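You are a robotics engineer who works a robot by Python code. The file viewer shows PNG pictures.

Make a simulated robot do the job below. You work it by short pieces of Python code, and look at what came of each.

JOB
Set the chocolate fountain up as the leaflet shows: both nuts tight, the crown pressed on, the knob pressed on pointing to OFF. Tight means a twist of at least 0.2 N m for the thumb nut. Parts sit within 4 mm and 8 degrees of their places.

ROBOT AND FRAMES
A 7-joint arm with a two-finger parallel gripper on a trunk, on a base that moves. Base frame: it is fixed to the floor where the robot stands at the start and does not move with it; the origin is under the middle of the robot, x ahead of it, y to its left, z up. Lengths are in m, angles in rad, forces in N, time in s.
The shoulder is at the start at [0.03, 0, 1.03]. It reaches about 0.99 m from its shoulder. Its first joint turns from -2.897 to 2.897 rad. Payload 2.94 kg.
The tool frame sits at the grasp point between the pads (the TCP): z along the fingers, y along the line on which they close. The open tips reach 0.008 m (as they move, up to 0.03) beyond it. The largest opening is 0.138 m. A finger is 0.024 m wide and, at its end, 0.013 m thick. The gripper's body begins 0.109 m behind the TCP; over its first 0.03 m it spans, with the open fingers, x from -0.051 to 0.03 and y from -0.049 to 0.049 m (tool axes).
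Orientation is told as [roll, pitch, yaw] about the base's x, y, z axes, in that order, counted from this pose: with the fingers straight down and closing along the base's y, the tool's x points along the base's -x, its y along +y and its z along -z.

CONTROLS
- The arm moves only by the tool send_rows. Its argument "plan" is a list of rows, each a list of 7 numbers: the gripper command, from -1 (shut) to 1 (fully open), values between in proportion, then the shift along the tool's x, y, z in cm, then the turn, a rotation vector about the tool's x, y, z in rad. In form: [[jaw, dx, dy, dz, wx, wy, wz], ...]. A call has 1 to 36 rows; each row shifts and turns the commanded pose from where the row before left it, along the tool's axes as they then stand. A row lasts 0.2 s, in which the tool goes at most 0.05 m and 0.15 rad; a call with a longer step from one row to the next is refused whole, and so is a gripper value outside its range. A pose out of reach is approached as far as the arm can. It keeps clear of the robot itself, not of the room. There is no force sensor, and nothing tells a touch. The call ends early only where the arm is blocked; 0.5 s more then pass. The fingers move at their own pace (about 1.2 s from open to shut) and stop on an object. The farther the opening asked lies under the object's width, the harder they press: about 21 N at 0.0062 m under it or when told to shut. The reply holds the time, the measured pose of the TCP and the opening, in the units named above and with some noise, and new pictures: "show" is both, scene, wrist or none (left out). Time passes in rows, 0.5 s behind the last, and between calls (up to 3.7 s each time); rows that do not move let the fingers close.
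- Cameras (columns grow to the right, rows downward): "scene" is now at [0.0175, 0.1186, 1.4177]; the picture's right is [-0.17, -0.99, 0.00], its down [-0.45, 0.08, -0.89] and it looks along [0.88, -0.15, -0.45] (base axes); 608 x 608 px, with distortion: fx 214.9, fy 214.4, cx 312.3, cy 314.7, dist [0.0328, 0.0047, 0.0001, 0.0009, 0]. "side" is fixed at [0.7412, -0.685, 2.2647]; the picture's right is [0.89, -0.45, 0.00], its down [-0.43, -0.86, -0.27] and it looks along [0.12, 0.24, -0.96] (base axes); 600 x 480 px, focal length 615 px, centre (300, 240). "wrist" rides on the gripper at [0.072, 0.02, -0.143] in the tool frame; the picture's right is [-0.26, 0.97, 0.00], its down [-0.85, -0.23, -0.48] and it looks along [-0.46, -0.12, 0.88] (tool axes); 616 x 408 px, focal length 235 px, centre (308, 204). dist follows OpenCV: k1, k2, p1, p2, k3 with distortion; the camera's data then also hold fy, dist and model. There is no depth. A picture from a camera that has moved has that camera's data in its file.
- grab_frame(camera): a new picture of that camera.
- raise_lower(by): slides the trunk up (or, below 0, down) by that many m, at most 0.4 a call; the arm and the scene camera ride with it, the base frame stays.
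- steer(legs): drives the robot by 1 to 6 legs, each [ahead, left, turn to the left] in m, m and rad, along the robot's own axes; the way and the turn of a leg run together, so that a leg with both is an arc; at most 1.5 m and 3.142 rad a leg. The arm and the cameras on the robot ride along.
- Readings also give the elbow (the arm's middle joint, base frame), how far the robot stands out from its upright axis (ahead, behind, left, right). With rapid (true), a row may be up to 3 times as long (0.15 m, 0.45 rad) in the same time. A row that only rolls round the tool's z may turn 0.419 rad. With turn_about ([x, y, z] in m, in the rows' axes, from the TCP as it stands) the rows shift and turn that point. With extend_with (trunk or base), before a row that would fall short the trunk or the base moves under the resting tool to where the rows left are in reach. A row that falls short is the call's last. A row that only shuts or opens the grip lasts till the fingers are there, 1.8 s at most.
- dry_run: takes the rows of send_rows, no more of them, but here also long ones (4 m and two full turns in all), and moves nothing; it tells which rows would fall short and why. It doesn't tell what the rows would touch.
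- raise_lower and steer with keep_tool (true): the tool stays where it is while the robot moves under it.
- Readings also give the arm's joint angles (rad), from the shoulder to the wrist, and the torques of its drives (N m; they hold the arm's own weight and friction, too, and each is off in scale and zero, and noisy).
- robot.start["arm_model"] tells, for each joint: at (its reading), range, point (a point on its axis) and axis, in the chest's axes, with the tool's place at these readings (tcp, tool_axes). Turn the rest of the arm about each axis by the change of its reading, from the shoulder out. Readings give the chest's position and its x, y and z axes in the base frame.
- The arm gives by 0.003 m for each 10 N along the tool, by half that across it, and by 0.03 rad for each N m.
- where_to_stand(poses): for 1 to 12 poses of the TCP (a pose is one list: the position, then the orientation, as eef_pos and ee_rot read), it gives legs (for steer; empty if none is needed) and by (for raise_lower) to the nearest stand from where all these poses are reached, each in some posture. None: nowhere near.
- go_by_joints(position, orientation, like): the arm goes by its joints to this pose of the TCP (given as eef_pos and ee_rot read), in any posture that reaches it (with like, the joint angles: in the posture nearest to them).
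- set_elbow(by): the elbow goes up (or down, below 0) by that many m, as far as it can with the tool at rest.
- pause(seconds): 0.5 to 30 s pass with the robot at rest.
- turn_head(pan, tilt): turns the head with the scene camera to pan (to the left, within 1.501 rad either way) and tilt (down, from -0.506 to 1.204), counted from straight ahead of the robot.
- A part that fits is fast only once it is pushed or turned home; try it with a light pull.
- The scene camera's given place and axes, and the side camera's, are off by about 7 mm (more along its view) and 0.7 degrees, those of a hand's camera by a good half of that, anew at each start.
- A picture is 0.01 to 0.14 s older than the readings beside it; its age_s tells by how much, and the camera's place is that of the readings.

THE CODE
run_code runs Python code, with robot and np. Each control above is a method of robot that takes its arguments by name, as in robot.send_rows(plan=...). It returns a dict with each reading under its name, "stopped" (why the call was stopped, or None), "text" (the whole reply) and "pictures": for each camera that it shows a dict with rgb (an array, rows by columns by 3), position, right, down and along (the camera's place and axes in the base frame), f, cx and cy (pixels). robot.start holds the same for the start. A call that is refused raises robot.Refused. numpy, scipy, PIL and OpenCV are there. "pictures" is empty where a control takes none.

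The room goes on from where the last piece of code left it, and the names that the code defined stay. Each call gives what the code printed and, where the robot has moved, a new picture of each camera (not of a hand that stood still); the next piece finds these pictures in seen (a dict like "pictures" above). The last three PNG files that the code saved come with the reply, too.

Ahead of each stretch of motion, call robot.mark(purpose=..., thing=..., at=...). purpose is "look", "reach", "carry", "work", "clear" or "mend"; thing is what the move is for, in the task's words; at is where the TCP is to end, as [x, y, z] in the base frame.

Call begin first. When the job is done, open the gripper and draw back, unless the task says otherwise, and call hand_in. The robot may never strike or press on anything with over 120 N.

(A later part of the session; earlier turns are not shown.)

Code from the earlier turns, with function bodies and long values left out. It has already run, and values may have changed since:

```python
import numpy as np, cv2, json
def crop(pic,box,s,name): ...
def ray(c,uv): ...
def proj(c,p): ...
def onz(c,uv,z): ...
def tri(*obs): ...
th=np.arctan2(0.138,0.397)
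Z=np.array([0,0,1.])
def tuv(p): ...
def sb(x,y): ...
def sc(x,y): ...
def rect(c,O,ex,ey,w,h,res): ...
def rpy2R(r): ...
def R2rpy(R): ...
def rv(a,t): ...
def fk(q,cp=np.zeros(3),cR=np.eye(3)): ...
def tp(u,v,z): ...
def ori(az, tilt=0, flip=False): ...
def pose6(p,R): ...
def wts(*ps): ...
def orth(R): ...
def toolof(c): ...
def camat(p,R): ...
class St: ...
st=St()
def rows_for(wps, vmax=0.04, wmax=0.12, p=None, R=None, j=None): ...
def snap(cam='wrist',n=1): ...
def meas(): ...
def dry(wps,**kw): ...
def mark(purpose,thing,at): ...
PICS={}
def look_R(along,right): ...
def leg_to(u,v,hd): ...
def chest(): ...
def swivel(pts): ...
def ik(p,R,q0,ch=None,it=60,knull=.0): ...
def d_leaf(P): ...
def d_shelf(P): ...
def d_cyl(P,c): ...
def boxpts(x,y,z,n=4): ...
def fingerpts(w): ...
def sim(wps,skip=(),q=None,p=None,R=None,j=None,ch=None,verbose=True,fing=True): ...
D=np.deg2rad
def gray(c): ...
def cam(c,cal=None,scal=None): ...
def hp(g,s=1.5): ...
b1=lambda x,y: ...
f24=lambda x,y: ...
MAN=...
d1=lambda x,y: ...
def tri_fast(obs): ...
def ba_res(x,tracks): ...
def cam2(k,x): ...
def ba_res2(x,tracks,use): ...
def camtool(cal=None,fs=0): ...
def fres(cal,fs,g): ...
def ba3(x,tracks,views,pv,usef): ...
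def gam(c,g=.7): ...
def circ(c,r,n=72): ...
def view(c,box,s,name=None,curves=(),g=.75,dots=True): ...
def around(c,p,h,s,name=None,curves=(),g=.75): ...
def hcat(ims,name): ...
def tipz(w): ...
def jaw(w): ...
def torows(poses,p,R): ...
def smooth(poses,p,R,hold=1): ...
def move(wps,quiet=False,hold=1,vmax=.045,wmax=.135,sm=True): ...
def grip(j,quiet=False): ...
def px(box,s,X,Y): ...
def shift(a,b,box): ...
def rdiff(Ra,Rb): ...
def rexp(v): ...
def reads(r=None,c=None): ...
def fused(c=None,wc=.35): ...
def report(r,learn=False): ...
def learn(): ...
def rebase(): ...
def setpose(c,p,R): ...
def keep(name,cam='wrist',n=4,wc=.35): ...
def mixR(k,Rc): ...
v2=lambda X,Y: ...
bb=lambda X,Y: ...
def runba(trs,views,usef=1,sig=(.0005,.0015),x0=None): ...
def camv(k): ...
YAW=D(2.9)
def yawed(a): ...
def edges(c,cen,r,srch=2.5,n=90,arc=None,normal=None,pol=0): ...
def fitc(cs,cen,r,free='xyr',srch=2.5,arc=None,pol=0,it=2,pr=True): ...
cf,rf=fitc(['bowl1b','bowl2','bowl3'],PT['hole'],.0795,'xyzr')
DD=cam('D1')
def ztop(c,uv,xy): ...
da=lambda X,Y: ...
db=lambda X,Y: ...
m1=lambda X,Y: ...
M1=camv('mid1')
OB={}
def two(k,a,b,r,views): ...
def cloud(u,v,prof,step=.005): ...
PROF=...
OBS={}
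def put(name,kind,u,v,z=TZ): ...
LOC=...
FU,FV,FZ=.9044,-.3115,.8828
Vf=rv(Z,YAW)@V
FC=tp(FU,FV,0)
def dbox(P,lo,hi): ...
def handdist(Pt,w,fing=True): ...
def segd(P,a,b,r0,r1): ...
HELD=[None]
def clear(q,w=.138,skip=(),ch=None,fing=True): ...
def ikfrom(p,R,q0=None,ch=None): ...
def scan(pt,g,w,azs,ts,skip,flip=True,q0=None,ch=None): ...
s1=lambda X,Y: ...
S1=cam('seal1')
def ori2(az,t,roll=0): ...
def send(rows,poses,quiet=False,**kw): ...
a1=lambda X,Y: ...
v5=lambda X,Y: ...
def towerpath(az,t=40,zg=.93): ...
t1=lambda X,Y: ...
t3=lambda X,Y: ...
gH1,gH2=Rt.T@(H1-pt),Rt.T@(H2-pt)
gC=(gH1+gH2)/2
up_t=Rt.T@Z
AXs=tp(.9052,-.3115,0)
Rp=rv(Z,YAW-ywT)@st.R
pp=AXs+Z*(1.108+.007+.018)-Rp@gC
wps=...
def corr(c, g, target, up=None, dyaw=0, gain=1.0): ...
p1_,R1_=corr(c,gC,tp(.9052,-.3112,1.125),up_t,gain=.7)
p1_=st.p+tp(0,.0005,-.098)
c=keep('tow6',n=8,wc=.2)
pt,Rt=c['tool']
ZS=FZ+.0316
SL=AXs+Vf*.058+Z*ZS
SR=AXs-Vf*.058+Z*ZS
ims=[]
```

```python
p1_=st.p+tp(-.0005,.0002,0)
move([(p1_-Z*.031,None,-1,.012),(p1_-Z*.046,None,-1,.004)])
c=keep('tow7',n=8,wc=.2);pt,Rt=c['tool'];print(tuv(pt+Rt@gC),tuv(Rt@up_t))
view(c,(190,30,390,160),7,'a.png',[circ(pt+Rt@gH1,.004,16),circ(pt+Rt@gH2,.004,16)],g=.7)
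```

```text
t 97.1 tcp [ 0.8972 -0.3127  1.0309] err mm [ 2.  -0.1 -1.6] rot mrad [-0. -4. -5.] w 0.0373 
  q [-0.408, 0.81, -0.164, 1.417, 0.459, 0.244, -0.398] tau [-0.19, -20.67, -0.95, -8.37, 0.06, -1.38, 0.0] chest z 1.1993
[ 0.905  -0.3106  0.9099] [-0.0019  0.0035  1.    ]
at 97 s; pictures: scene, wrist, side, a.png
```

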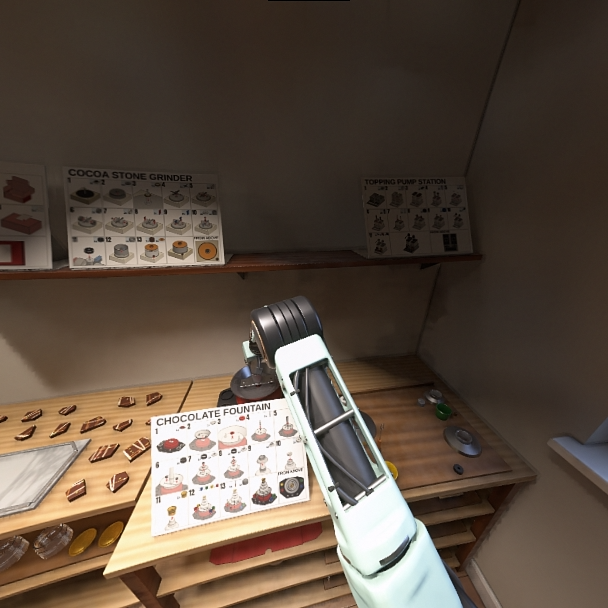

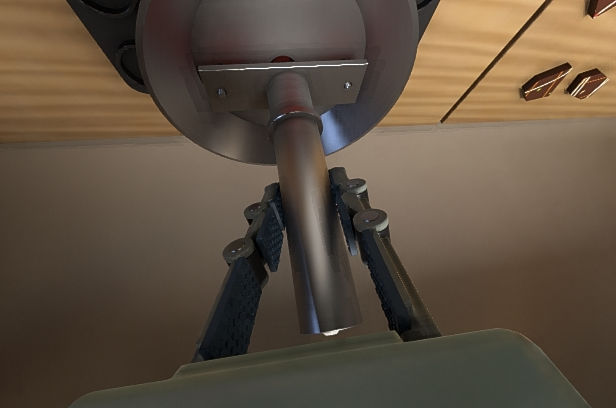

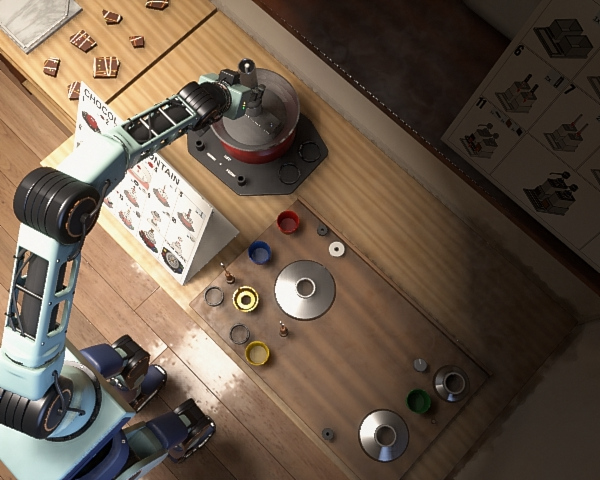

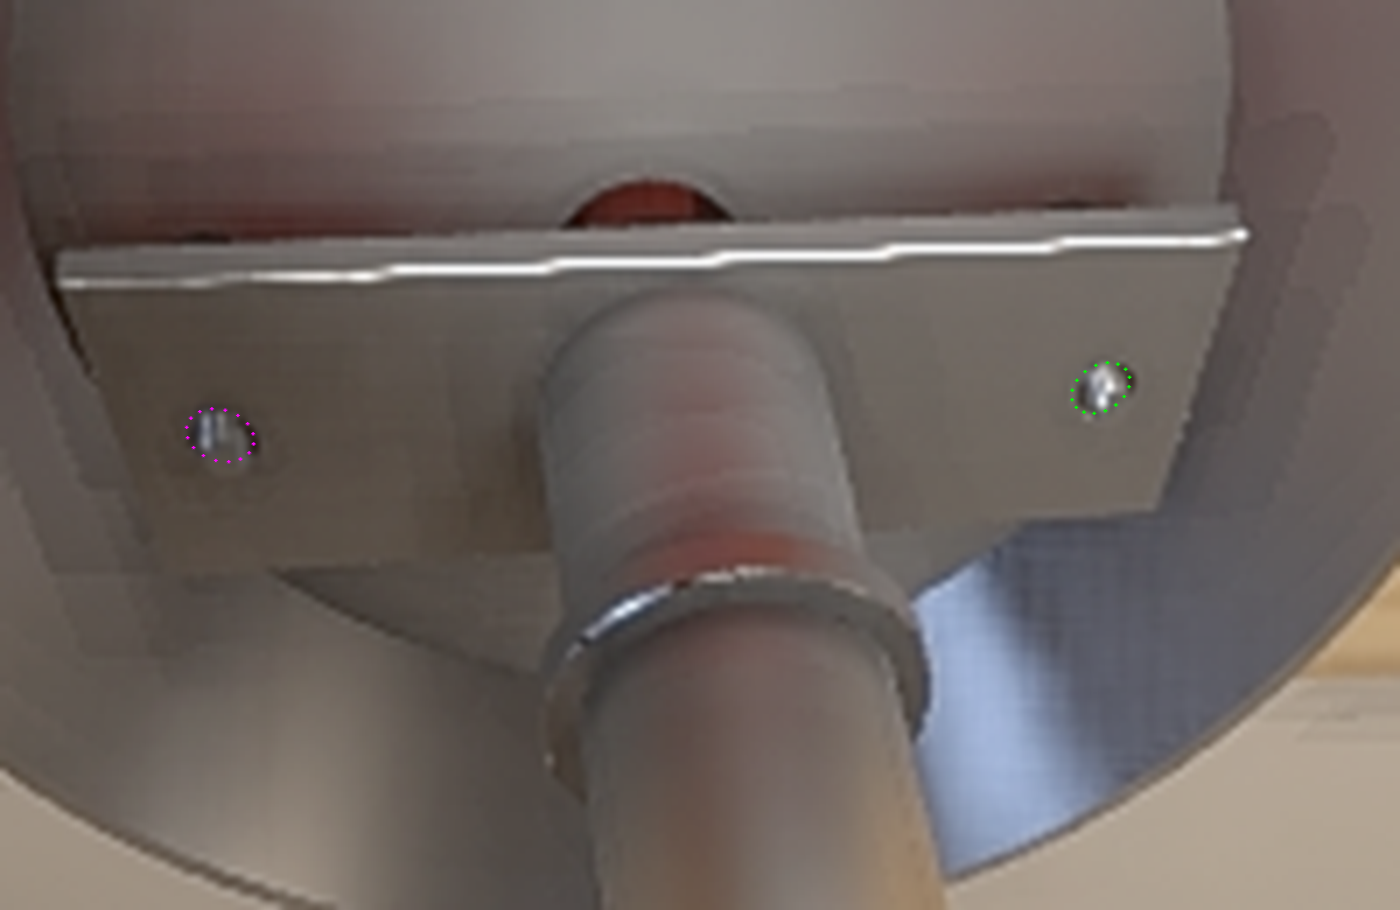

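```python
move([(st.p-Z*.0135,None,-1,.005)])
c=keep('tow8',n=8,wc=0);pt,Rt=c['tool'];print(tuv(pt+Rt@gC),tuv(Rt@up_t))
view(c,(190,30,390,160),7,'a.png',[circ(pt+Rt@gH1,.004,16),circ(pt+Rt@gH2,.004,16)],g=.7)
```

```text
t 98.4 tcp [ 0.8979 -0.3133  1.02  ] err mm [ 2.8 -0.6  0.9] rot mrad [ 1. -4. -6.] w 0.0373 
  q [-0.394, 0.827, -0.145, 1.419, 0.463, 0.222, -0.408] tau [-0.11, -19.8, -0.38, -7.56, 0.02, -1.02, -0.07] chest z 1.1994
[ 0.9062 -0.311   0.8987] [-0.0022  0.0017  1.    ]
at 98 s; pictures: scene, wrist, side, a.png
```

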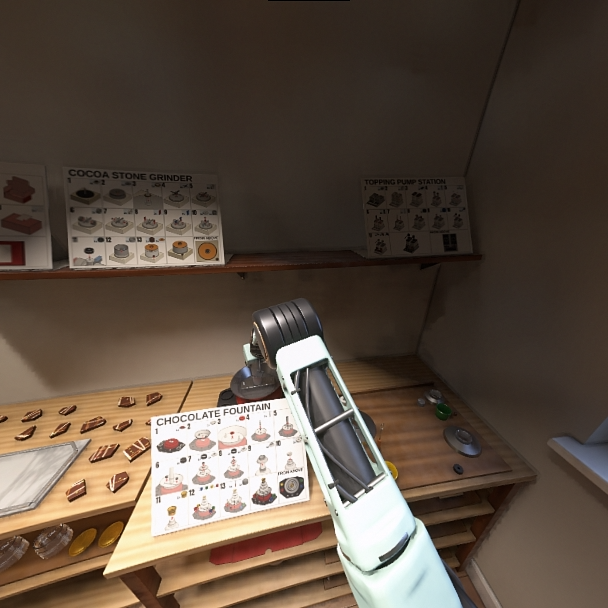

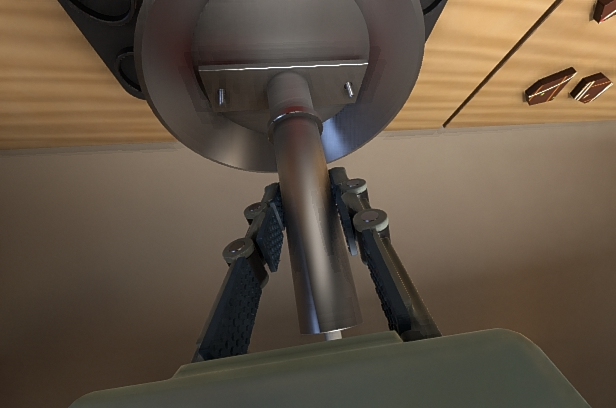

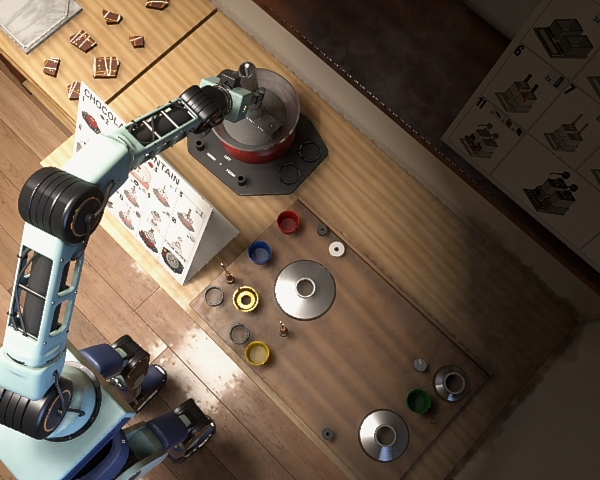

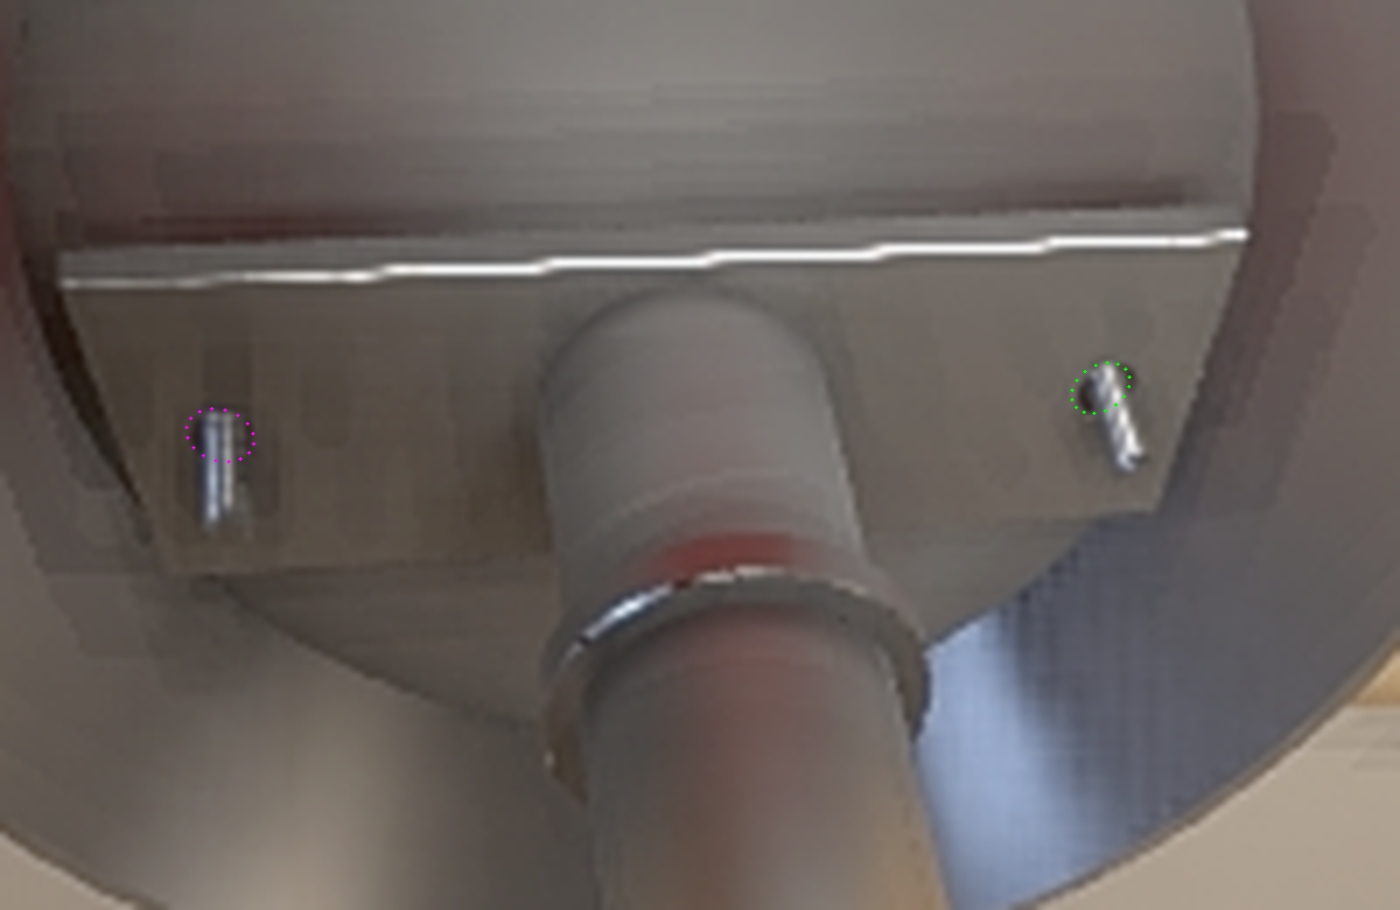

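```python
HELD[0]=None
AXs=tp(.9052,-.3112,0);FLZ=.8987
PROF['tower']=[(.0195,0),(.0195,.043),(.0235,.044),(.0235,.05),(.0195,.051),(.0195,.199),(.005,.2),(.005,.213)]
put('tower','tower',.9052,-.3112,FLZ);del OBS['auger']
OBS['flange']=boxpts((-.02,.02),(-.075,.075),(0,0),12)@rv(Z,th+YAW).T+AXs+Z*FLZ
NL=AXs+Vf*.058;NR=AXs-Vf*.058
def chat(u,v,z=1.2,hd=0): return tp(u,v,z),rv(Z,th+hd)
def nutg(t,zc=.004):
    # tool point on the nut's axis, zc above the nut's foot, with the low finger corner 2 mm above the foot
    x0=.012-(zc-.002)/np.sin(D(t));return np.array([x0,0,.03])
def azrange(N,t,ch,azs=range(-130,131,5),w=.036,mc=.006,x0=-.002):
    ok=[];q0=np.array([-.3,1.0,0,1.0,0,.7,0]);res={}
    for seq in(sorted([a for a in azs if a>=0]),sorted([a for a in azs if a<0],reverse=True)):
        q=q0
        for az in seq:
            R=ori2(az,t);g=np.array([x0,0,.03]);p=N+Z*(FLZ+.002+(.012-x0)*np.sin(D(t)))-R@g
            q,e=ik(p,R,q,ch,knull=.1);cl=clear(q,w,('flange','studL','studR','motor'),ch);cl.pop('table')
            k=min(cl,key=lambda k:cl[k]-(.015 if k in('leaf','shelf') else 0))
            res[az]='reach' if(e>1e-3 or q[3]<.42) else(k if cl[k]-(.015 if k in('leaf','shelf') else 0)<mc else 'ok')
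    good=[a for a in sorted(res) if res[a]=='ok']
    return (min(good),max(good),res.get(min(good)-5),res.get(max(good)+5),len(good)) if good else None
keepO=dict(OBS);OBS={k:v for k,v in keepO.items() if k in('tower','bowl','flange','studL','studR','motor')}
for nm,N,vs in(('R',NR,[-.547,-.45]),('L',NL,[-.547,-.4,-.25,-.1])):
    for v in vs:
        print(nm,v,[(t,azrange(N,t,chat(.146,v),x0=.004)) for t in(20,27,34,41)])
OBS=keepO
```

```text
R -0.547 [(20, (50, 70, 'bowl', 'reach', 5)), (27, (50, 75, 'bowl', 'reach', 6)), (34, (65, 80, 'bowl', 'reach', 4)), (41, None)]
R -0.45 [(20, (50, 75, 'bowl', 'reach', 6)), (27, (50, 75, 'bowl', 'reach', 6)), (34, (65, 75, 'bowl', 'reach', 3)), (41, None)]
L -0.547 [(20, None), (27, None), (34, None), (41, None)]
L -0.4 [(20, (-55, -45, 'reach', 'bowl', 3)), (27, (-55, -40, 'reach', 'bowl', 4)), (34, None), (41, None)]
L -0.25 [(20, (-75, -45, 'reach', 'bowl', 7)), (27, (-75, -40, 'reach', 'bowl', 8)), (34, (-75, -65, 'reach', 'bowl', 3)), (41, (-75, -75, 'reach', 'bowl', 1))]
L -0.1 [(20, (-75, -45, 'reach', 'bowl', 7)), (27, (-80, -40, 'reach', 'bowl', 9)), (34, (-80, -65, 'reach', 'bowl', 4)), (41, (-80, -75, 'reach', 'bowl', 2))]
at 98 s; pictures: none, as the robot has not moved
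```

```python
vs_=[cam(k) for k in['bowl1b','bowl2','bowl3']]
for r0 in(.109,.113):
    fitc(vs_,cf+Z*.045,r0,'xyzr',srch=2.5,arc=[(-150,-30),(100,130)],it=3)
ci,ri=fitc(['bowl10','seal4','seal5'],FC+Z*(FZ+.045),.108,'xyzr',srch=3,arc=[(-70,70)],it=3)
view('bowl3',(400,20,500,140),8,'a.png',[circ(cf+Z*.045,.108,200),circ(cf+Z*.045,.113,200)])
view('tow3',(440,130,616,270),8,'b.png',[circ(FC+Z*(FZ+.045),.113,100),circ(FC+Z*(FZ-.014),.08,100)])
view('aug2',(320,150,420,300),8,'c.png',g=.5)
```

```text
circle [ 0.6971 -0.864   0.86  ] r 0.1127 inl 78/107
circle [ 0.6985 -0.8645  0.8744] r 0.1084 inl 19/37
circle [ 0.9031 -0.3107  0.9151] r 0.1148 inl 103/105
at 98 s; pictures: a.png, b.png, c.png
```

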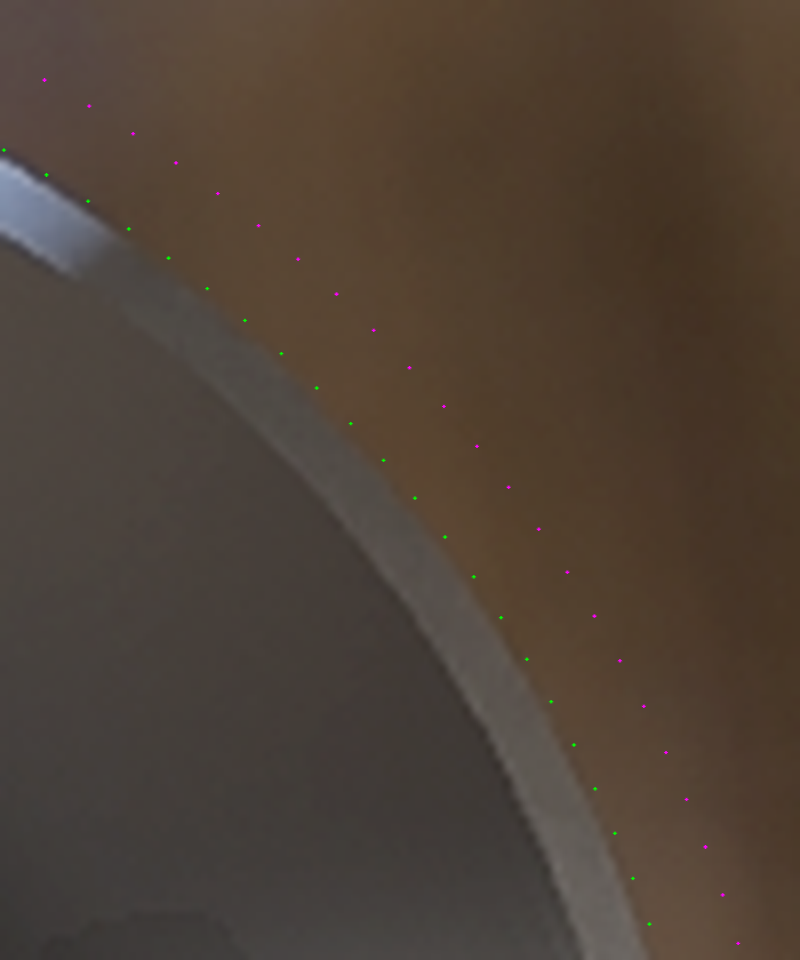

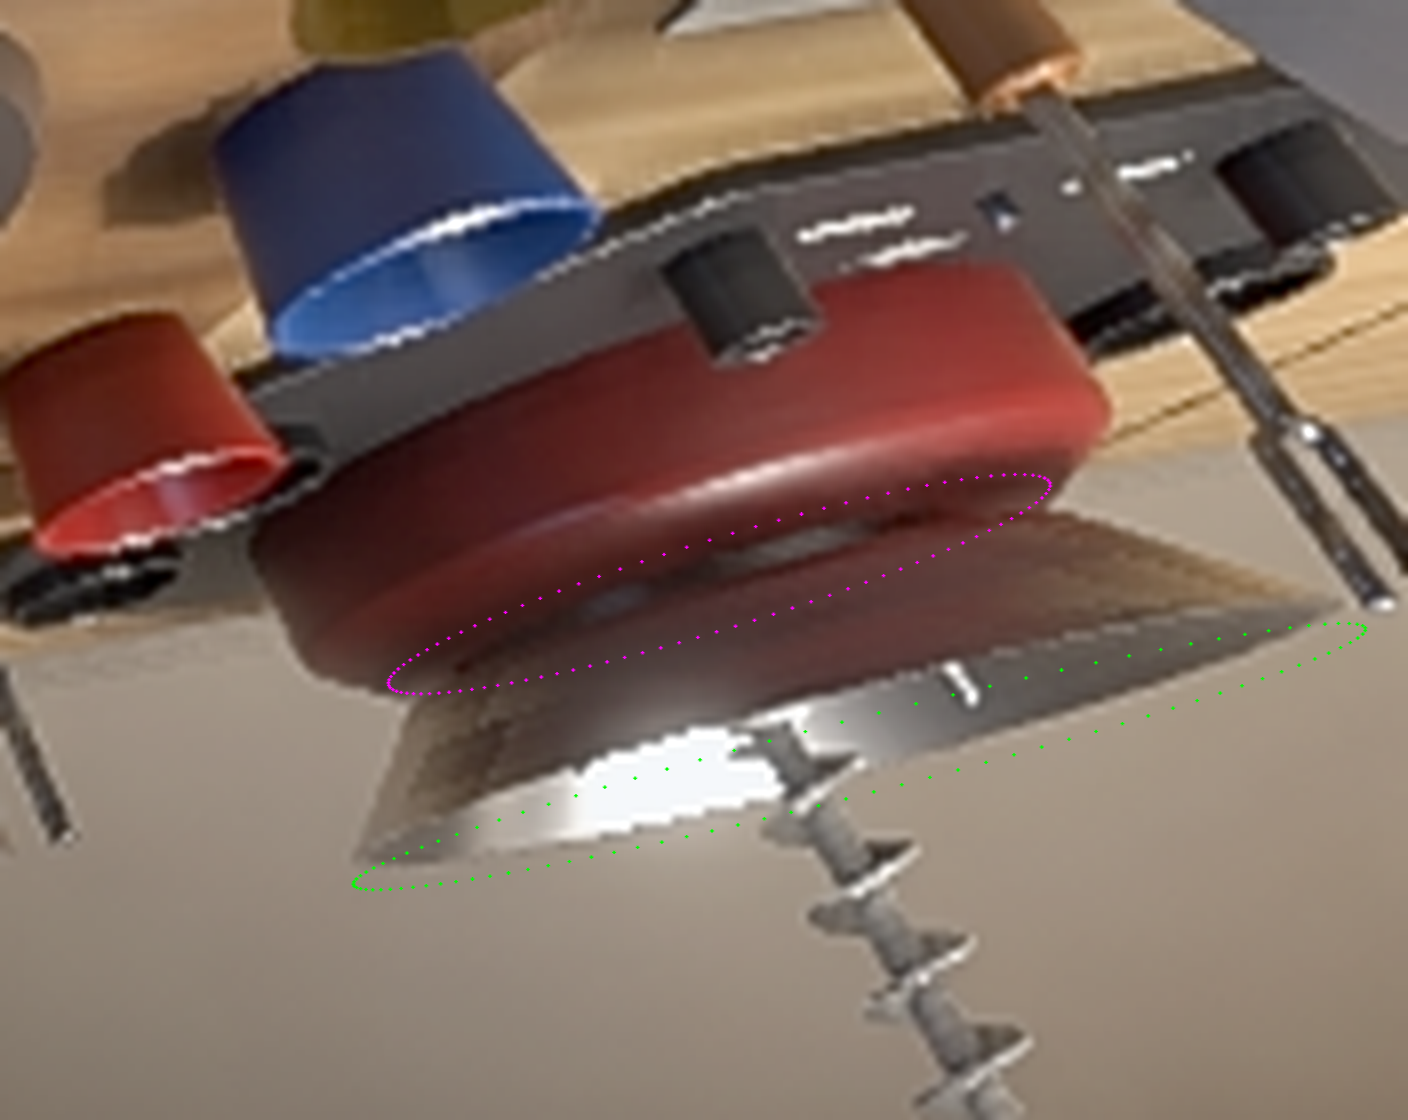

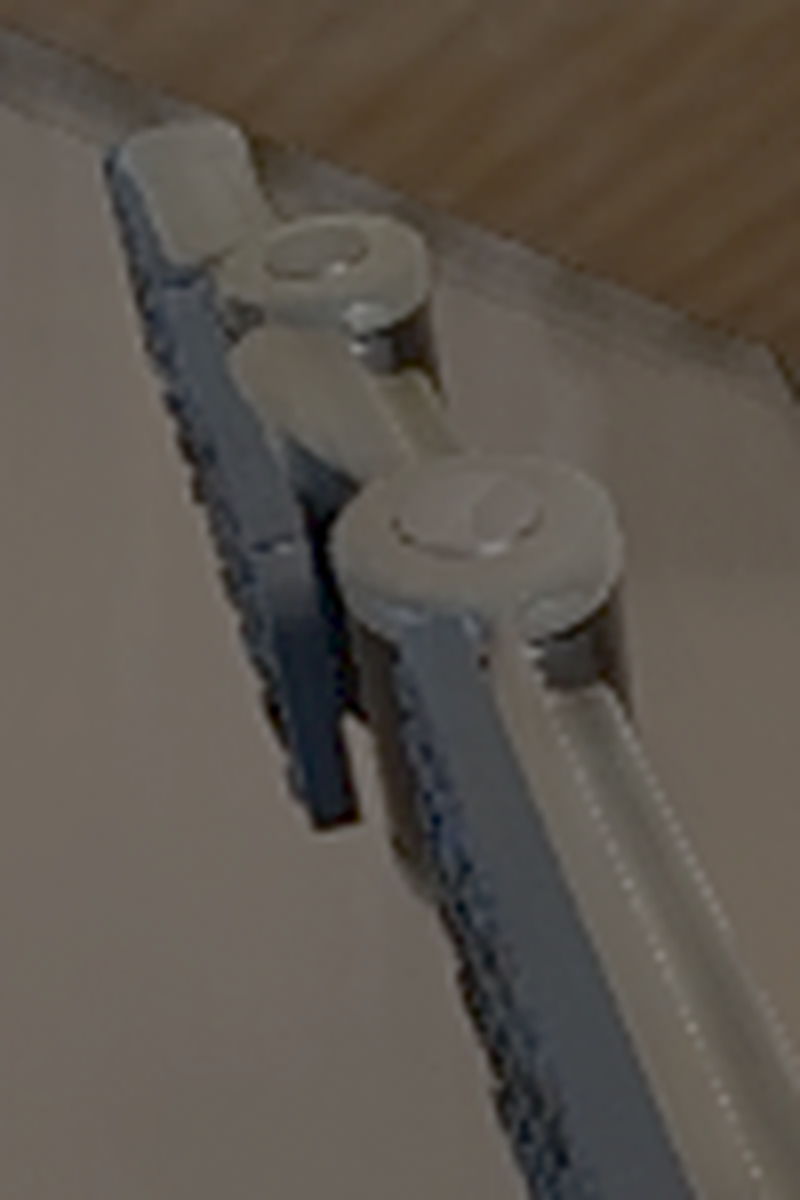

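```python
PROF['bowl']=[(.0,0),(.0797,0),(.109,.036),(.1135,.036)]
OBS['bowl']=cloud(FU,FV,[(r,FZ+h) for r,h in PROF['bowl']],.004)
def handdist(Pt,w,fing=True):
    d=np.minimum(dbox(Pt,(-.051,-.05,-.18),(.032,.05,-.109)),dbox(Pt,(.03,0,-.18),(.1,.04,-.127)))
    Q=Pt.copy();Q[:,1]=np.abs(Q[:,1]);tz=tipz(w)
    def ext(d2,hx):
        dx=np.abs(Q[:,0])-hx;return np.hypot(np.maximum(d2,0),np.maximum(dx,0))+np.minimum(np.maximum(d2,dx),0)
    def seg(a,b,r0,r1):
        a=np.array(a);b=np.array(b);q=Q[:,1:]-a;t=np.clip(q@(b-a)/((b-a)@(b-a)),0,1);return np.linalg.norm(q-t[:,None]*(b-a),axis=1)-(r0+(r1-r0)*t)
    if fing:
        d=np.minimum(d,dbox(Q,(-.012,w/2,tz-.08),(.012,w/2+.013,tz)))
        d=np.minimum(d,ext(seg((w/2+.0065,tz-.0065),(w/2+.012,tz-.039),.0065,.0105),.0125))
        d=np.minimum(d,ext(seg((w/2+.012,tz-.039),(w/2+.012,tz-.08),.0105,.012),.0145))
    return np.minimum(d,ext(seg((w/2+.012,tz-.08),(.031,-.118),.012,.013),.0145))
def nutpose(N,az,t,zlow,x0):
    R=ori2(az,t);return N+Z*(zlow+(.012-x0)*np.sin(D(t)))-R@np.array([x0,0,.03]),R
keepO=dict(OBS);OBS={k:v for k,v in keepO.items() if k in('tower','bowl')}
for t in(22,28,34,40):
  for x0 in(0.,):
    q=np.array([-.3,1.0,0,1.0,0,.7,0]);out=[]
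    for az in range(90,-50,-10):
        p,R=nutpose(NR,az,t,.903,x0);q,e=ik(p,R,q,chat(.146,-.547),knull=.1);cl=clear(q,.033,(),chat(.146,-.547))
        out.append('%d:%s T%.0f B%.0f L%.0f'%(az,'X' if e>1e-3 else '%.1f'%q[3],cl['tower']*1e3,cl['bowl']*1e3,cl['leaf']*1e3))
    print(t,x0,' | '.join(out))
OBS=keepO
```

```text
22 0.0 90:X T32 B6 L52 | 80:X T27 B13 L84 | 70:0.6 T22 B11 L131 | 60:0.8 T18 B8 L144 | 50:0.9 T14 B7 L129 | 40:1.0 T10 B6 L114 | 30:1.1 T6 B6 L103 | 20:1.1 T1 B6 L97 | 10:1.1 T-2 B6 L97 | 0:1.1 T-6 B7 L101 | -10:1.0 T-11 B8 L103 | -20:1.0 T-15 B10 L111 | -30:0.8 T-21 B12 L123 | -40:0.7 T-27 B12 L124
28 0.0 90:X T32 B8 L66 | 80:X T44 B-11 L23 | 70:X T105 B32 L-60 | 60:X T107 B33 L-60 | 50:X T116 B39 L-60 | 40:X T129 B51 L-52 | 30:X T145 B64 L-37 | 20:X T163 B80 L-23 | 10:X T181 B97 L-10 | 0:X T200 B114 L4 | -10:X T217 B130 L16 | -20:X T231 B144 L25 | -30:X T236 B149 L29 | -40:X T223 B136 L20
34 0.0 90:X T32 B7 L87 | 80:0.5 T27 B13 L109 | 70:0.8 T24 B11 L135 | 60:1.0 T20 B9 L130 | 50:1.2 T15 B8 L105 | 40:1.3 T11 B7 L86 | 30:1.4 T8 B6 L73 | 20:1.4 T7 B6 L65 | 10:1.4 T1 B7 L63 | 0:1.4 T-2 B7 L67 | -10:1.3 T-6 B8 L70 | -20:1.2 T-9 B10 L78 | -30:1.1 T-11 B12 L93 | -40:0.9 T-14 B15 L97
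40 0.0 90:X T33 B5 L91 | 80:0.6 T28 B11 L112 | 70:0.9 T24 B9 L130 | 60:1.1 T20 B8 L121 | 50:1.3 T15 B8 L96 | 40:1.4 T11 B7 L75 | 30:1.5 T9 B6 L60 | 20:1.5 T8 B6 L51 | 10:1.5 T3 B7 L49 | 0:1.5 T-1 B7 L52 | -10:1.4 T-5 B8 L53 | -20:1.3 T-9 B10 L57 | -30:1.2 T-10 B12 L67 | -40:1.0 T-11 B15 L76
at 98 s; pictures: none, as the robot has not moved
```

```python
mark('clear','tower',st.p-st.R[:,2]*.07)
j=jaw(.06);grip(j);learn();c=keep('tow9',n=8)
view(c,(190,30,390,160),7,'a.png',[circ(NL+Z*ZS,.003,16),circ(NR+Z*ZS,.003,16)],g=.7)
S3=cam('seal3')
n1=tri_fast([(M1,MAN['nut1']['mid1']),(camv('d1'),MAN['nut1']['d1']),(DD,da(891,210))]);print(tuv(n1))
rimc=tri_fast([(M1,f24(697,409)),(camv('d1'),d1(536,422)),(DD,da(722,2))]);print('rim',tuv(rimc))
hcat([view('seal1',(80,215,140,280),11,None,[circ(n1,.0135,24)],g=.5),view('mid1',(325,105,370,150),14,None,[circ(n1,.0135,24)],g=.6)],'b.png')
OBS['rim']=np.array([tp(u,v,z) for u in(.838,.848) for v in np.arange(-1.15,-.515,.005) for z in(.815,.826)])
PROF['cup']=[(.021,0),(.027,.043)]
for k in('red','blue','yellow','green'): put(k,*LOC[k])
x0=0.;scan(np.r_[n1[:2],.8135+.012*np.sin(D(34))],(x0,0,.03),.04,[-40,-25,-10,0,10,20,35],[34],('nut1',),flip=False)
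```

```text
t 99.2 tcp [ 0.8974 -0.3141  1.0197] err mm [ 2.2 -1.4  0.7] rot mrad [ 2. -5. -4.] w 0.06 
  q [-0.393, 0.829, -0.141, 1.419, 0.463, 0.218, -0.41] tau [0.11, -19.05, -0.93, -7.11, -0.06, -0.85, 0.07] chest z 1.1993
[ 0.8215 -0.6232  0.8269]
rim [ 0.8413 -0.5243  0.8328]
34 -40 e0.000 [-0.54  1.16 -0.68  1.64  0.87  0.15  0.2 ] [(-0.005, 'leaf'), (-0.005, 'rim'), (0.008, 'white')]
34 -25 e0.000 [-0.18  0.99 -0.25  1.74  0.69 -0.12 -0.17] [(-0.002, 'rim'), (0.005, 'red'), (0.006, 'white')]
34 -10 e0.000 [ 0.17  0.96  0.09  1.78  0.44 -0.21 -0.42] [(-0.0, 'red'), (0.002, 'rim'), (0.006, 'white')]
34 0 e0.000 [ 0.37  0.98  0.25  1.78  0.31 -0.19 -0.6 ] [(0.001, 'red'), (0.004, 'white'), (0.006, 'rim')]
34 10 e0.000 [ 0.53  1.02  0.39  1.75  0.21 -0.11 -0.78] [(0.001, 'white'), (0.002, 'rim'), (0.007, 'red')]
34 20 e0.000 [ 0.64  1.07  0.49  1.69  0.14  0.01 -0.97] [(-0.001, 'rim'), (-0.001, 'white'), (0.012, 'red')]
34 35 e0.000 [ 0.73  1.14  0.57  1.56  0.09  0.24 -1.24] [(-0.004, 'rim'), (0.003, 'white'), (0.017, 'red')]
at 99 s; pictures: scene, wrist, side, a.png, b.png
```

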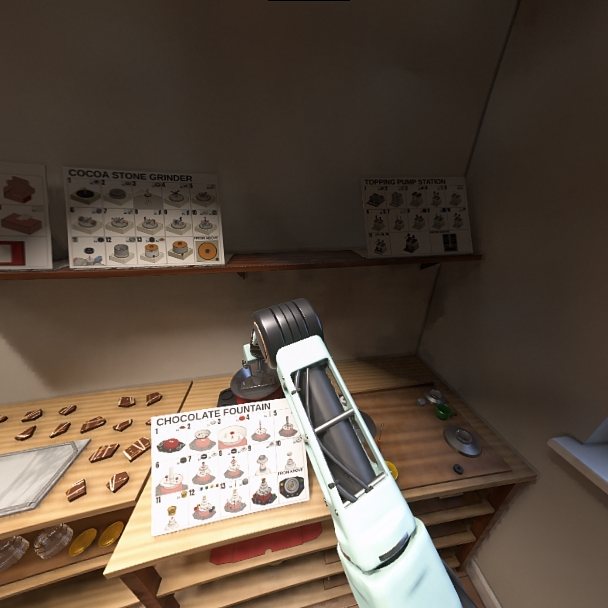

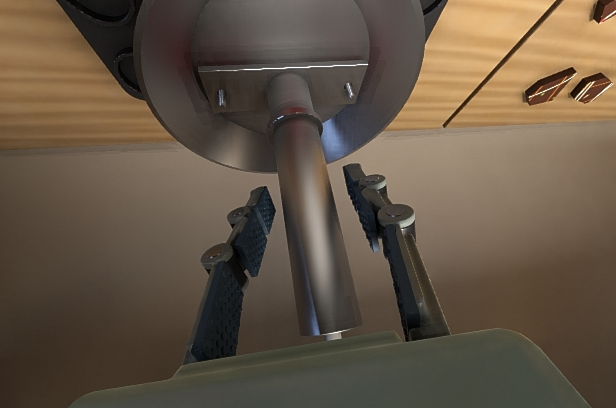

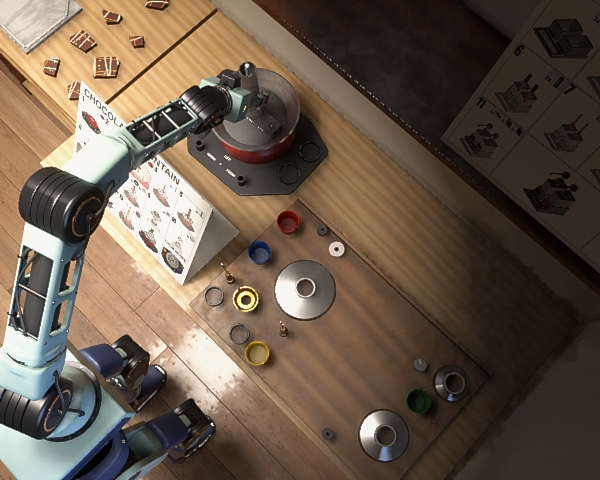

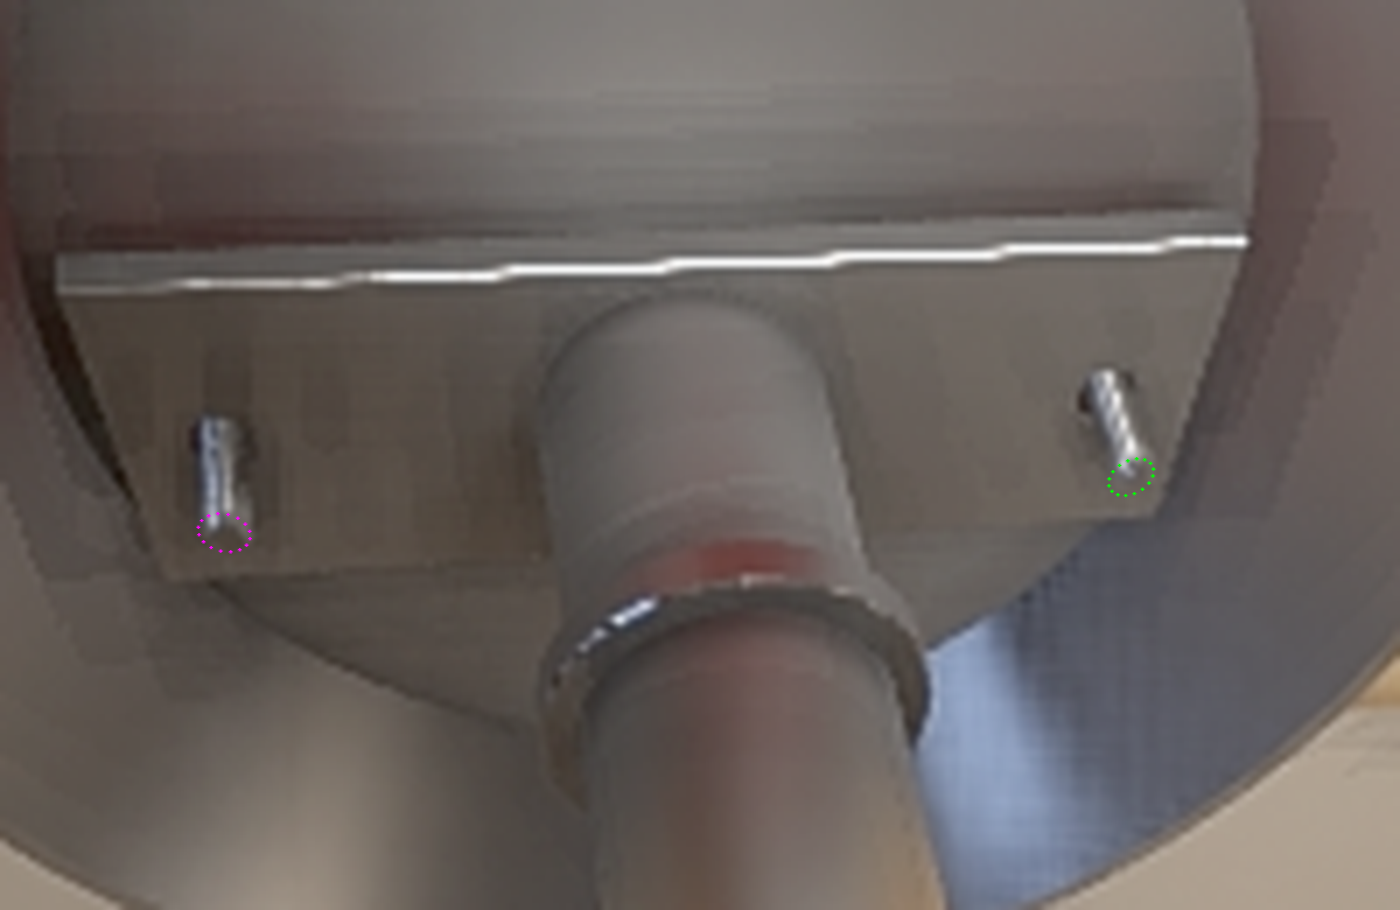

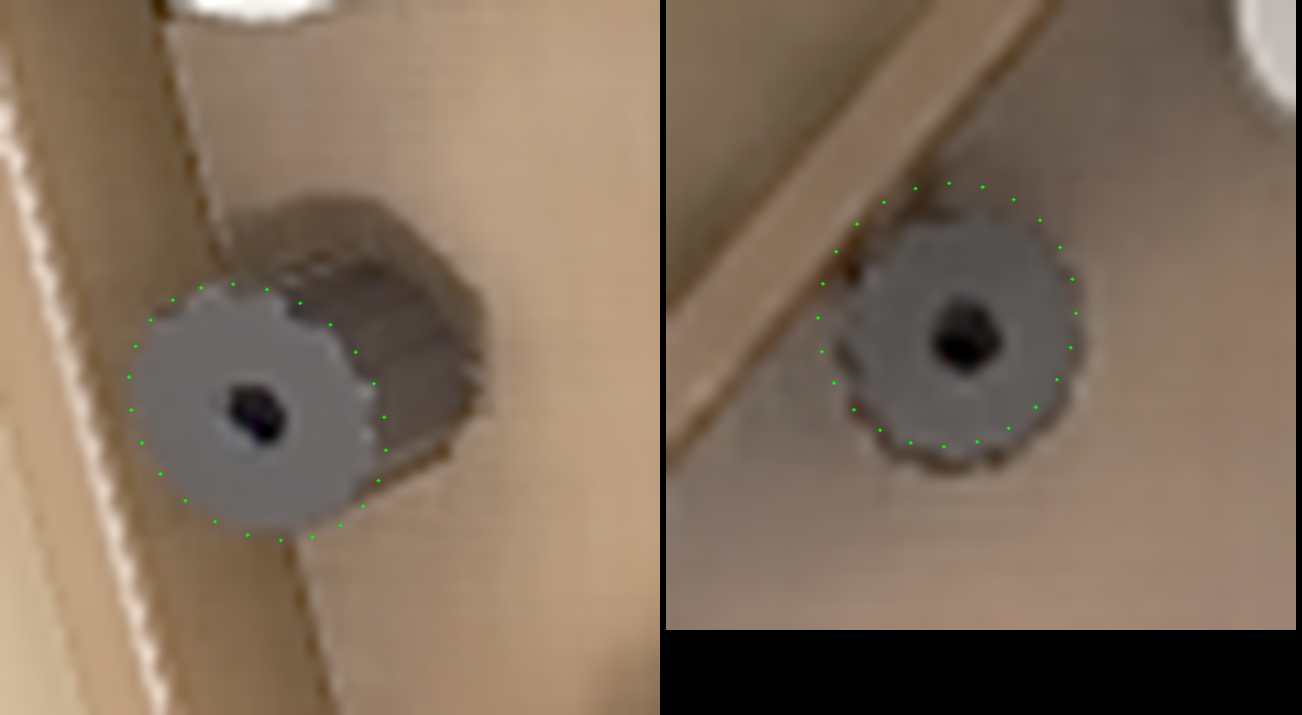

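```python
OBS['rim']=np.array([tp(u,v,z) for u in(.8395,.848) for v in np.arange(-1.15,-.515,.004) for z in(.815,.821,.827,.833)])
for k,(kd,u,v) in LOC.items():
    if k in('white',): put(k,kd,u,v)
for t in(20,25):
  for x0 in(0,-.003):
    print('x0',x0);scan(np.r_[n1[:2],.8155+(.012-x0)*np.sin(D(t))],(x0,0,.03),.034,[-10,-5,0,5],[t],('nut1',),flip=False)
```

```text
x0 0
20 -10 e0.000 [-0.05  1.   -0.24  1.55  0.54  0.3  -0.36] [(0.003, 'rim'), (0.009, 'white'), (0.011, 'red')]
20 -5 e0.000 [ 0.01  0.99 -0.17  1.55  0.51  0.29 -0.45] [(0.005, 'rim'), (0.008, 'white'), (0.009, 'red')]
20 0 e0.000 [ 0.07  0.99 -0.12  1.54  0.47  0.29 -0.54] [(0.007, 'rim'), (0.007, 'white'), (0.01, 'red')]
20 5 e0.000 [ 0.12  0.99 -0.06  1.53  0.44  0.3  -0.63] [(0.005, 'rim'), (0.006, 'white'), (0.01, 'red')]
x0 -0.003
20 -10 e0.000 [-0.05  0.99 -0.23  1.56  0.54  0.29 -0.36] [(0.005, 'rim'), (0.009, 'red'), (0.009, 'white')]
20 -5 e0.000 [ 0.01  0.99 -0.17  1.56  0.51  0.28 -0.45] [(0.007, 'rim'), (0.008, 'red'), (0.009, 'white')]
20 0 e0.000 [ 0.07  0.98 -0.11  1.55  0.47  0.29 -0.54] [(0.008, 'red'), (0.008, 'white'), (0.01, 'rim')]
20 5 e0.000 [ 0.13  0.98 -0.06  1.55  0.44  0.3  -0.63] [(0.006, 'white'), (0.007, 'rim'), (0.009, 'red')]
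x0 0
25 -10 e0.000 [ 0.01  0.97 -0.13  1.64  0.54  0.12 -0.41] [(0.003, 'rim'), (0.008, 'red'), (0.009, 'white')]
25 -5 e0.000 [ 0.09  0.96 -0.06  1.64  0.5   0.11 -0.5 ] [(0.005, 'rim'), (0.007, 'red'), (0.009, 'white')]
25 0 e0.000 [ 0.16  0.96  0.01  1.64  0.46  0.12 -0.59] [(0.007, 'red'), (0.007, 'rim'), (0.007, 'white')]
25 5 e0.000 [ 0.23  0.97  0.08  1.63  0.42  0.14 -0.68] [(0.005, 'rim'), (0.006, 'white'), (0.009, 'red')]
x0 -0.003
25 -10 e0.000 [ 0.02  0.96 -0.13  1.65  0.54  0.11 -0.41] [(0.005, 'rim'), (0.006, 'red'), (0.01, 'white')]
25 -5 e0.000 [ 0.09  0.96 -0.05  1.65  0.5   0.11 -0.51] [(0.006, 'red'), (0.007, 'rim'), (0.009, 'white')]
25 0 e0.000 [ 0.17  0.96  0.02  1.65  0.46  0.11 -0.6 ] [(0.006, 'red'), (0.008, 'white'), (0.009, 'rim')]
25 5 e0.000 [ 0.24  0.96  0.08  1.64  0.41  0.13 -0.68] [(0.006, 'white'), (0.007, 'rim'), (0.008, 'red')]
at 99 s; pictures: none, as the robot has not moved
```

```python
N1=np.r_[n1[:2],0];pn,Rn=nutpose(N1,-1,22,.8155,-.002);jn=jaw(.0345)
wps=[(st.p-st.R[:,2]*.075,None,j,.035),(tp(.80,-.52,1.02),ori2(5,28),jn),(pn+Z*.075,Rn,jn),(pn+Z*.035,Rn,jn,.02)]
q=sim(wps);sim([(pn,Rn,jn)],q=q,p=wps[-1][0],R=Rn,skip=('nut1',))
mark('reach','thumb nut',pn)
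move(wps);learn()
c=keep('nut1a',n=8);around(c,n1,70,8,'a.png',[circ(n1,.013,36),circ(n1,.003,12),OBS['rim'][3::4]])
```

```text
n 24 ikerr 0.0000 q [ 0.05  0.9  -0.13  1.61  0.52  0.28 -0.57] limit margin 0.79 clear [((0.009, 0), 'tower'), ((0.021, 13), 'leaf'), ((0.023, 23), 'red'), ((0.025, 23), 'nut1'), ((0.025, 23), 'white'), ((0.028, 23), 'rim')]
n 2 ikerr 0.0000 q [ 0.08  0.97 -0.1   1.59  0.53  0.22 -0.59] limit margin 0.96 clear [((0.007, 1), 'red'), ((0.008, 1), 'rim'), ((0.008, 1), 'white'), ((0.026, 1), 'table'), ((0.046, 1), 'tierL')]
t 102.8 tcp [ 0.8082 -0.622   0.8835] err mm [-0.3  1.   0. ] rot mrad [-2.  1. -5.] w 0.0343 
  q [0.044, 0.901, -0.14, 1.618, 0.527, 0.279, -0.565] tau [0.1, -18.69, -1.05, -5.35, -0.01, -0.38, 0.01] chest z 1.2
box (np.int64(234), np.int64(96)) s 8
at 103 s; pictures: scene, wrist, side, a.png
```

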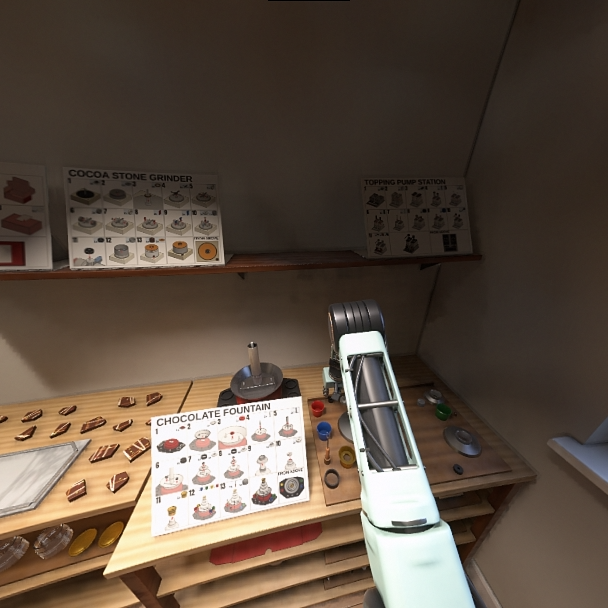

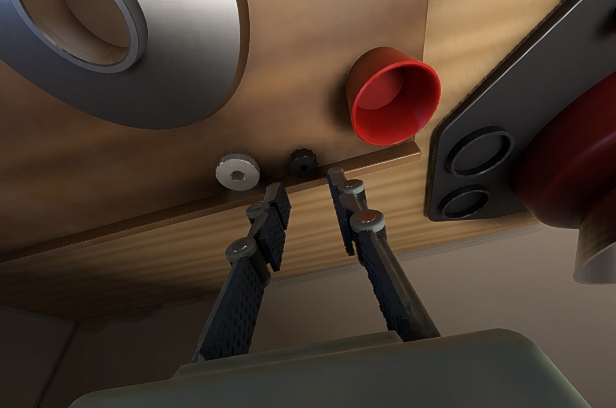

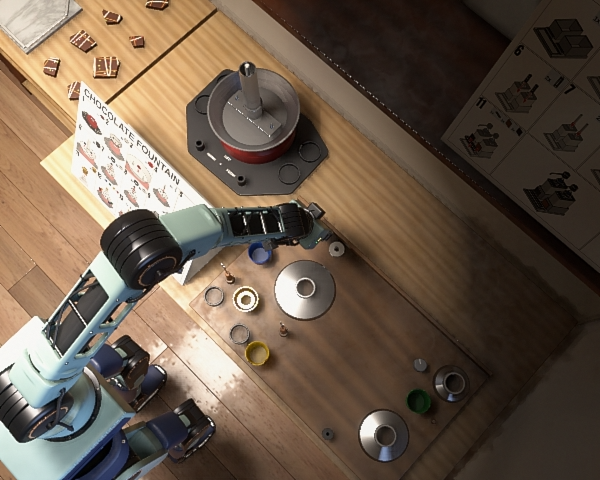

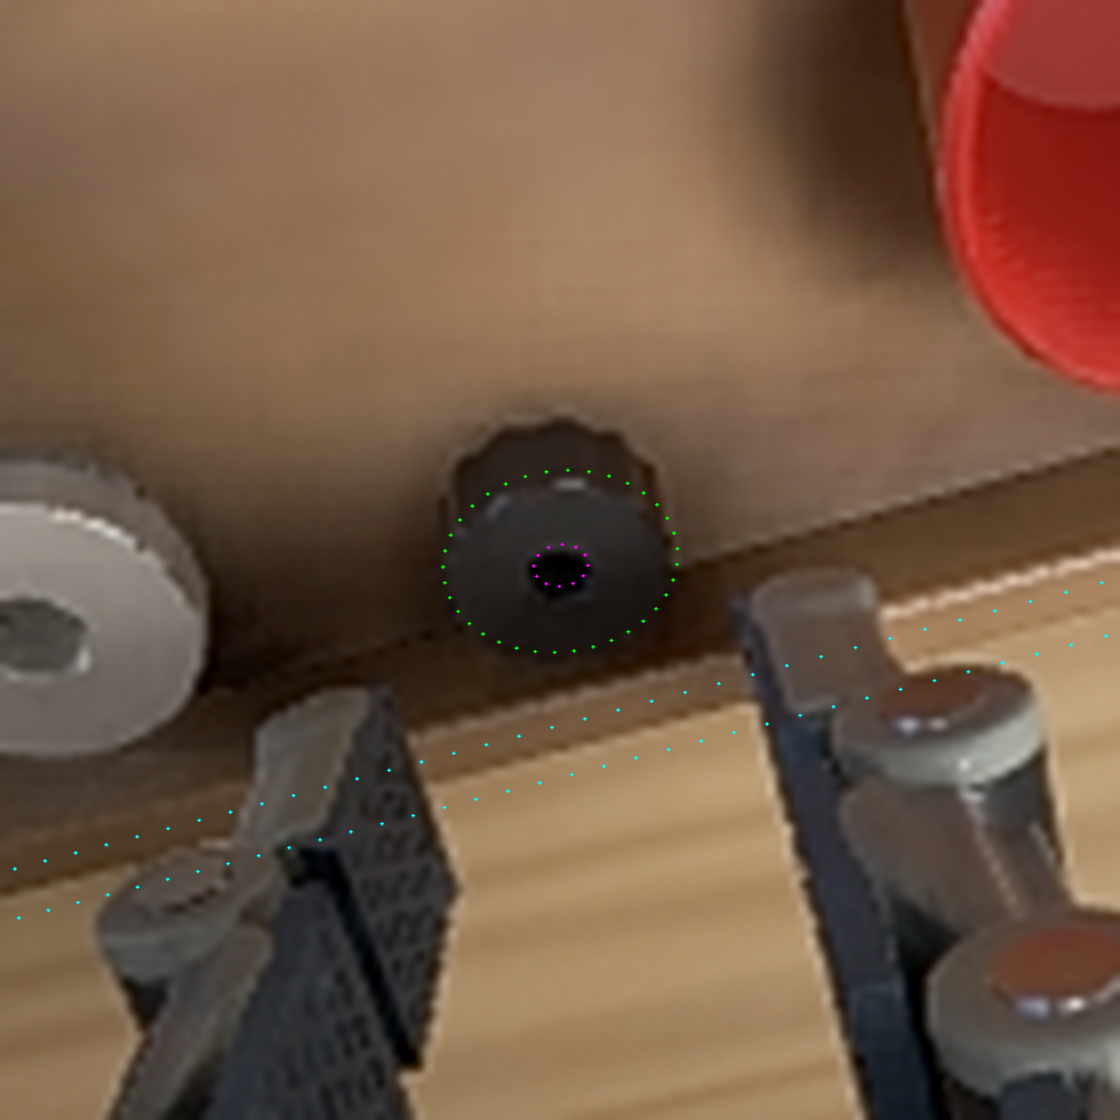

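```python
NA=cam('nut1a');na=lambda X,Y:px((234,96),8,X,Y)
for uv in[na(690,570),na(1110,449),na(300,668)]: print('foot',tuv(onz(NA,uv,.8105)))
for z in(.828,.831,.834): print(z,'top in',tuv(onz(NA,na(600,693),z)),'out',tuv(onz(NA,na(600,741),z)),'| mid1',tuv(onz(M1,px((325,105),14,860-666,228),z)),tuv(onz(M1,px((325,105),14,800-666,150),z)))
n1=tri_fast([(NA,na(559,574)),(M1,px((325,105),14,967-666,337)),(S1,px((80,215),11,257,413)),(DD,da(891,210))]);print(tuv(n1),proj(NA,n1)-na(559,574))
OB['red']=fitc([NA,M1,DD,S1],OB['red'][0],.0265,'xyzr',srch=1.5)
OB['white']=fitc([NA,M1,DD,S1],OB['white'][0],.0188,'xyzr',srch=1.5)
```

```text
foot [ 0.8416 -0.6109  0.8105]
foot [ 0.8406 -0.559   0.8105]
foot [ 0.8402 -0.6616  0.8105]
0.828 top in [ 0.841  -0.6241  0.828 ] out [ 0.8488 -0.6262  0.828 ] | mid1 [ 0.8367 -0.6245  0.828 ] [ 0.8469 -0.6264  0.828 ]
0.831 top in [ 0.838  -0.6236  0.831 ] out [ 0.8457 -0.6257  0.831 ] | mid1 [ 0.8363 -0.624   0.831 ] [ 0.8464 -0.6259  0.831 ]
0.834 top in [ 0.8351 -0.6231  0.834 ] out [ 0.8427 -0.6251  0.834 ] | mid1 [ 0.836  -0.6234  0.834 ] [ 0.846  -0.6253  0.834 ]
[ 0.8209 -0.6235  0.8281] [-0.1431 -0.619 ]
circle [ 0.7735 -0.5538  0.8536] r 0.0266 inl 206/315
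circle [ 0.8109 -0.6815  0.8261] r 0.0188 inl 274/351
at 103 s; pictures: none, as the robot has not moved
```

```python
TZ=.8107
N1=tp(.8212,-.6235,0);pn,Rn=nutpose(N1,-1,22,.8160,-.002)
move([(pn+Z*.01,Rn,None,.016),(pn,Rn,None,.006)]);learn()
c=keep('nut1b',n=8)
grip(-1);c2=keep('nut1c',n=8)
hcat([view(k,(270,150,350,230),9,None,[circ(N1+Z*.828,.013,36),circ(N1+Z*.828,.003,12),circ(N1+Z*TZ,.013,36)],g=.5) for k in['nut1b','nut1c']],'a.png')
```

```text
t 104.3 tcp [ 0.8092 -0.6242  0.8476] err mm [ 1.1 -1.  -0.7] rot mrad [-3.  0. -5.] w 0.0343 
  q [0.077, 0.976, -0.098, 1.592, 0.531, 0.222, -0.586] tau [-0.26, -18.21, -0.53, -5.74, -0.08, -0.21, 0.09] chest z 1.2
t 105.1 tcp [ 0.8092 -0.6242  0.8475] err mm [ 0.9 -0.8 -0.7] rot mrad [-2.  1. -4.] w 0.026 
  q [0.077, 0.976, -0.098, 1.592, 0.531, 0.223, -0.586] tau [-0.31, -18.21, -0.7, -5.52, -0.12, -0.34, 0.06] chest z 1.2
at 105 s; pictures: scene, wrist, side, a.png
```

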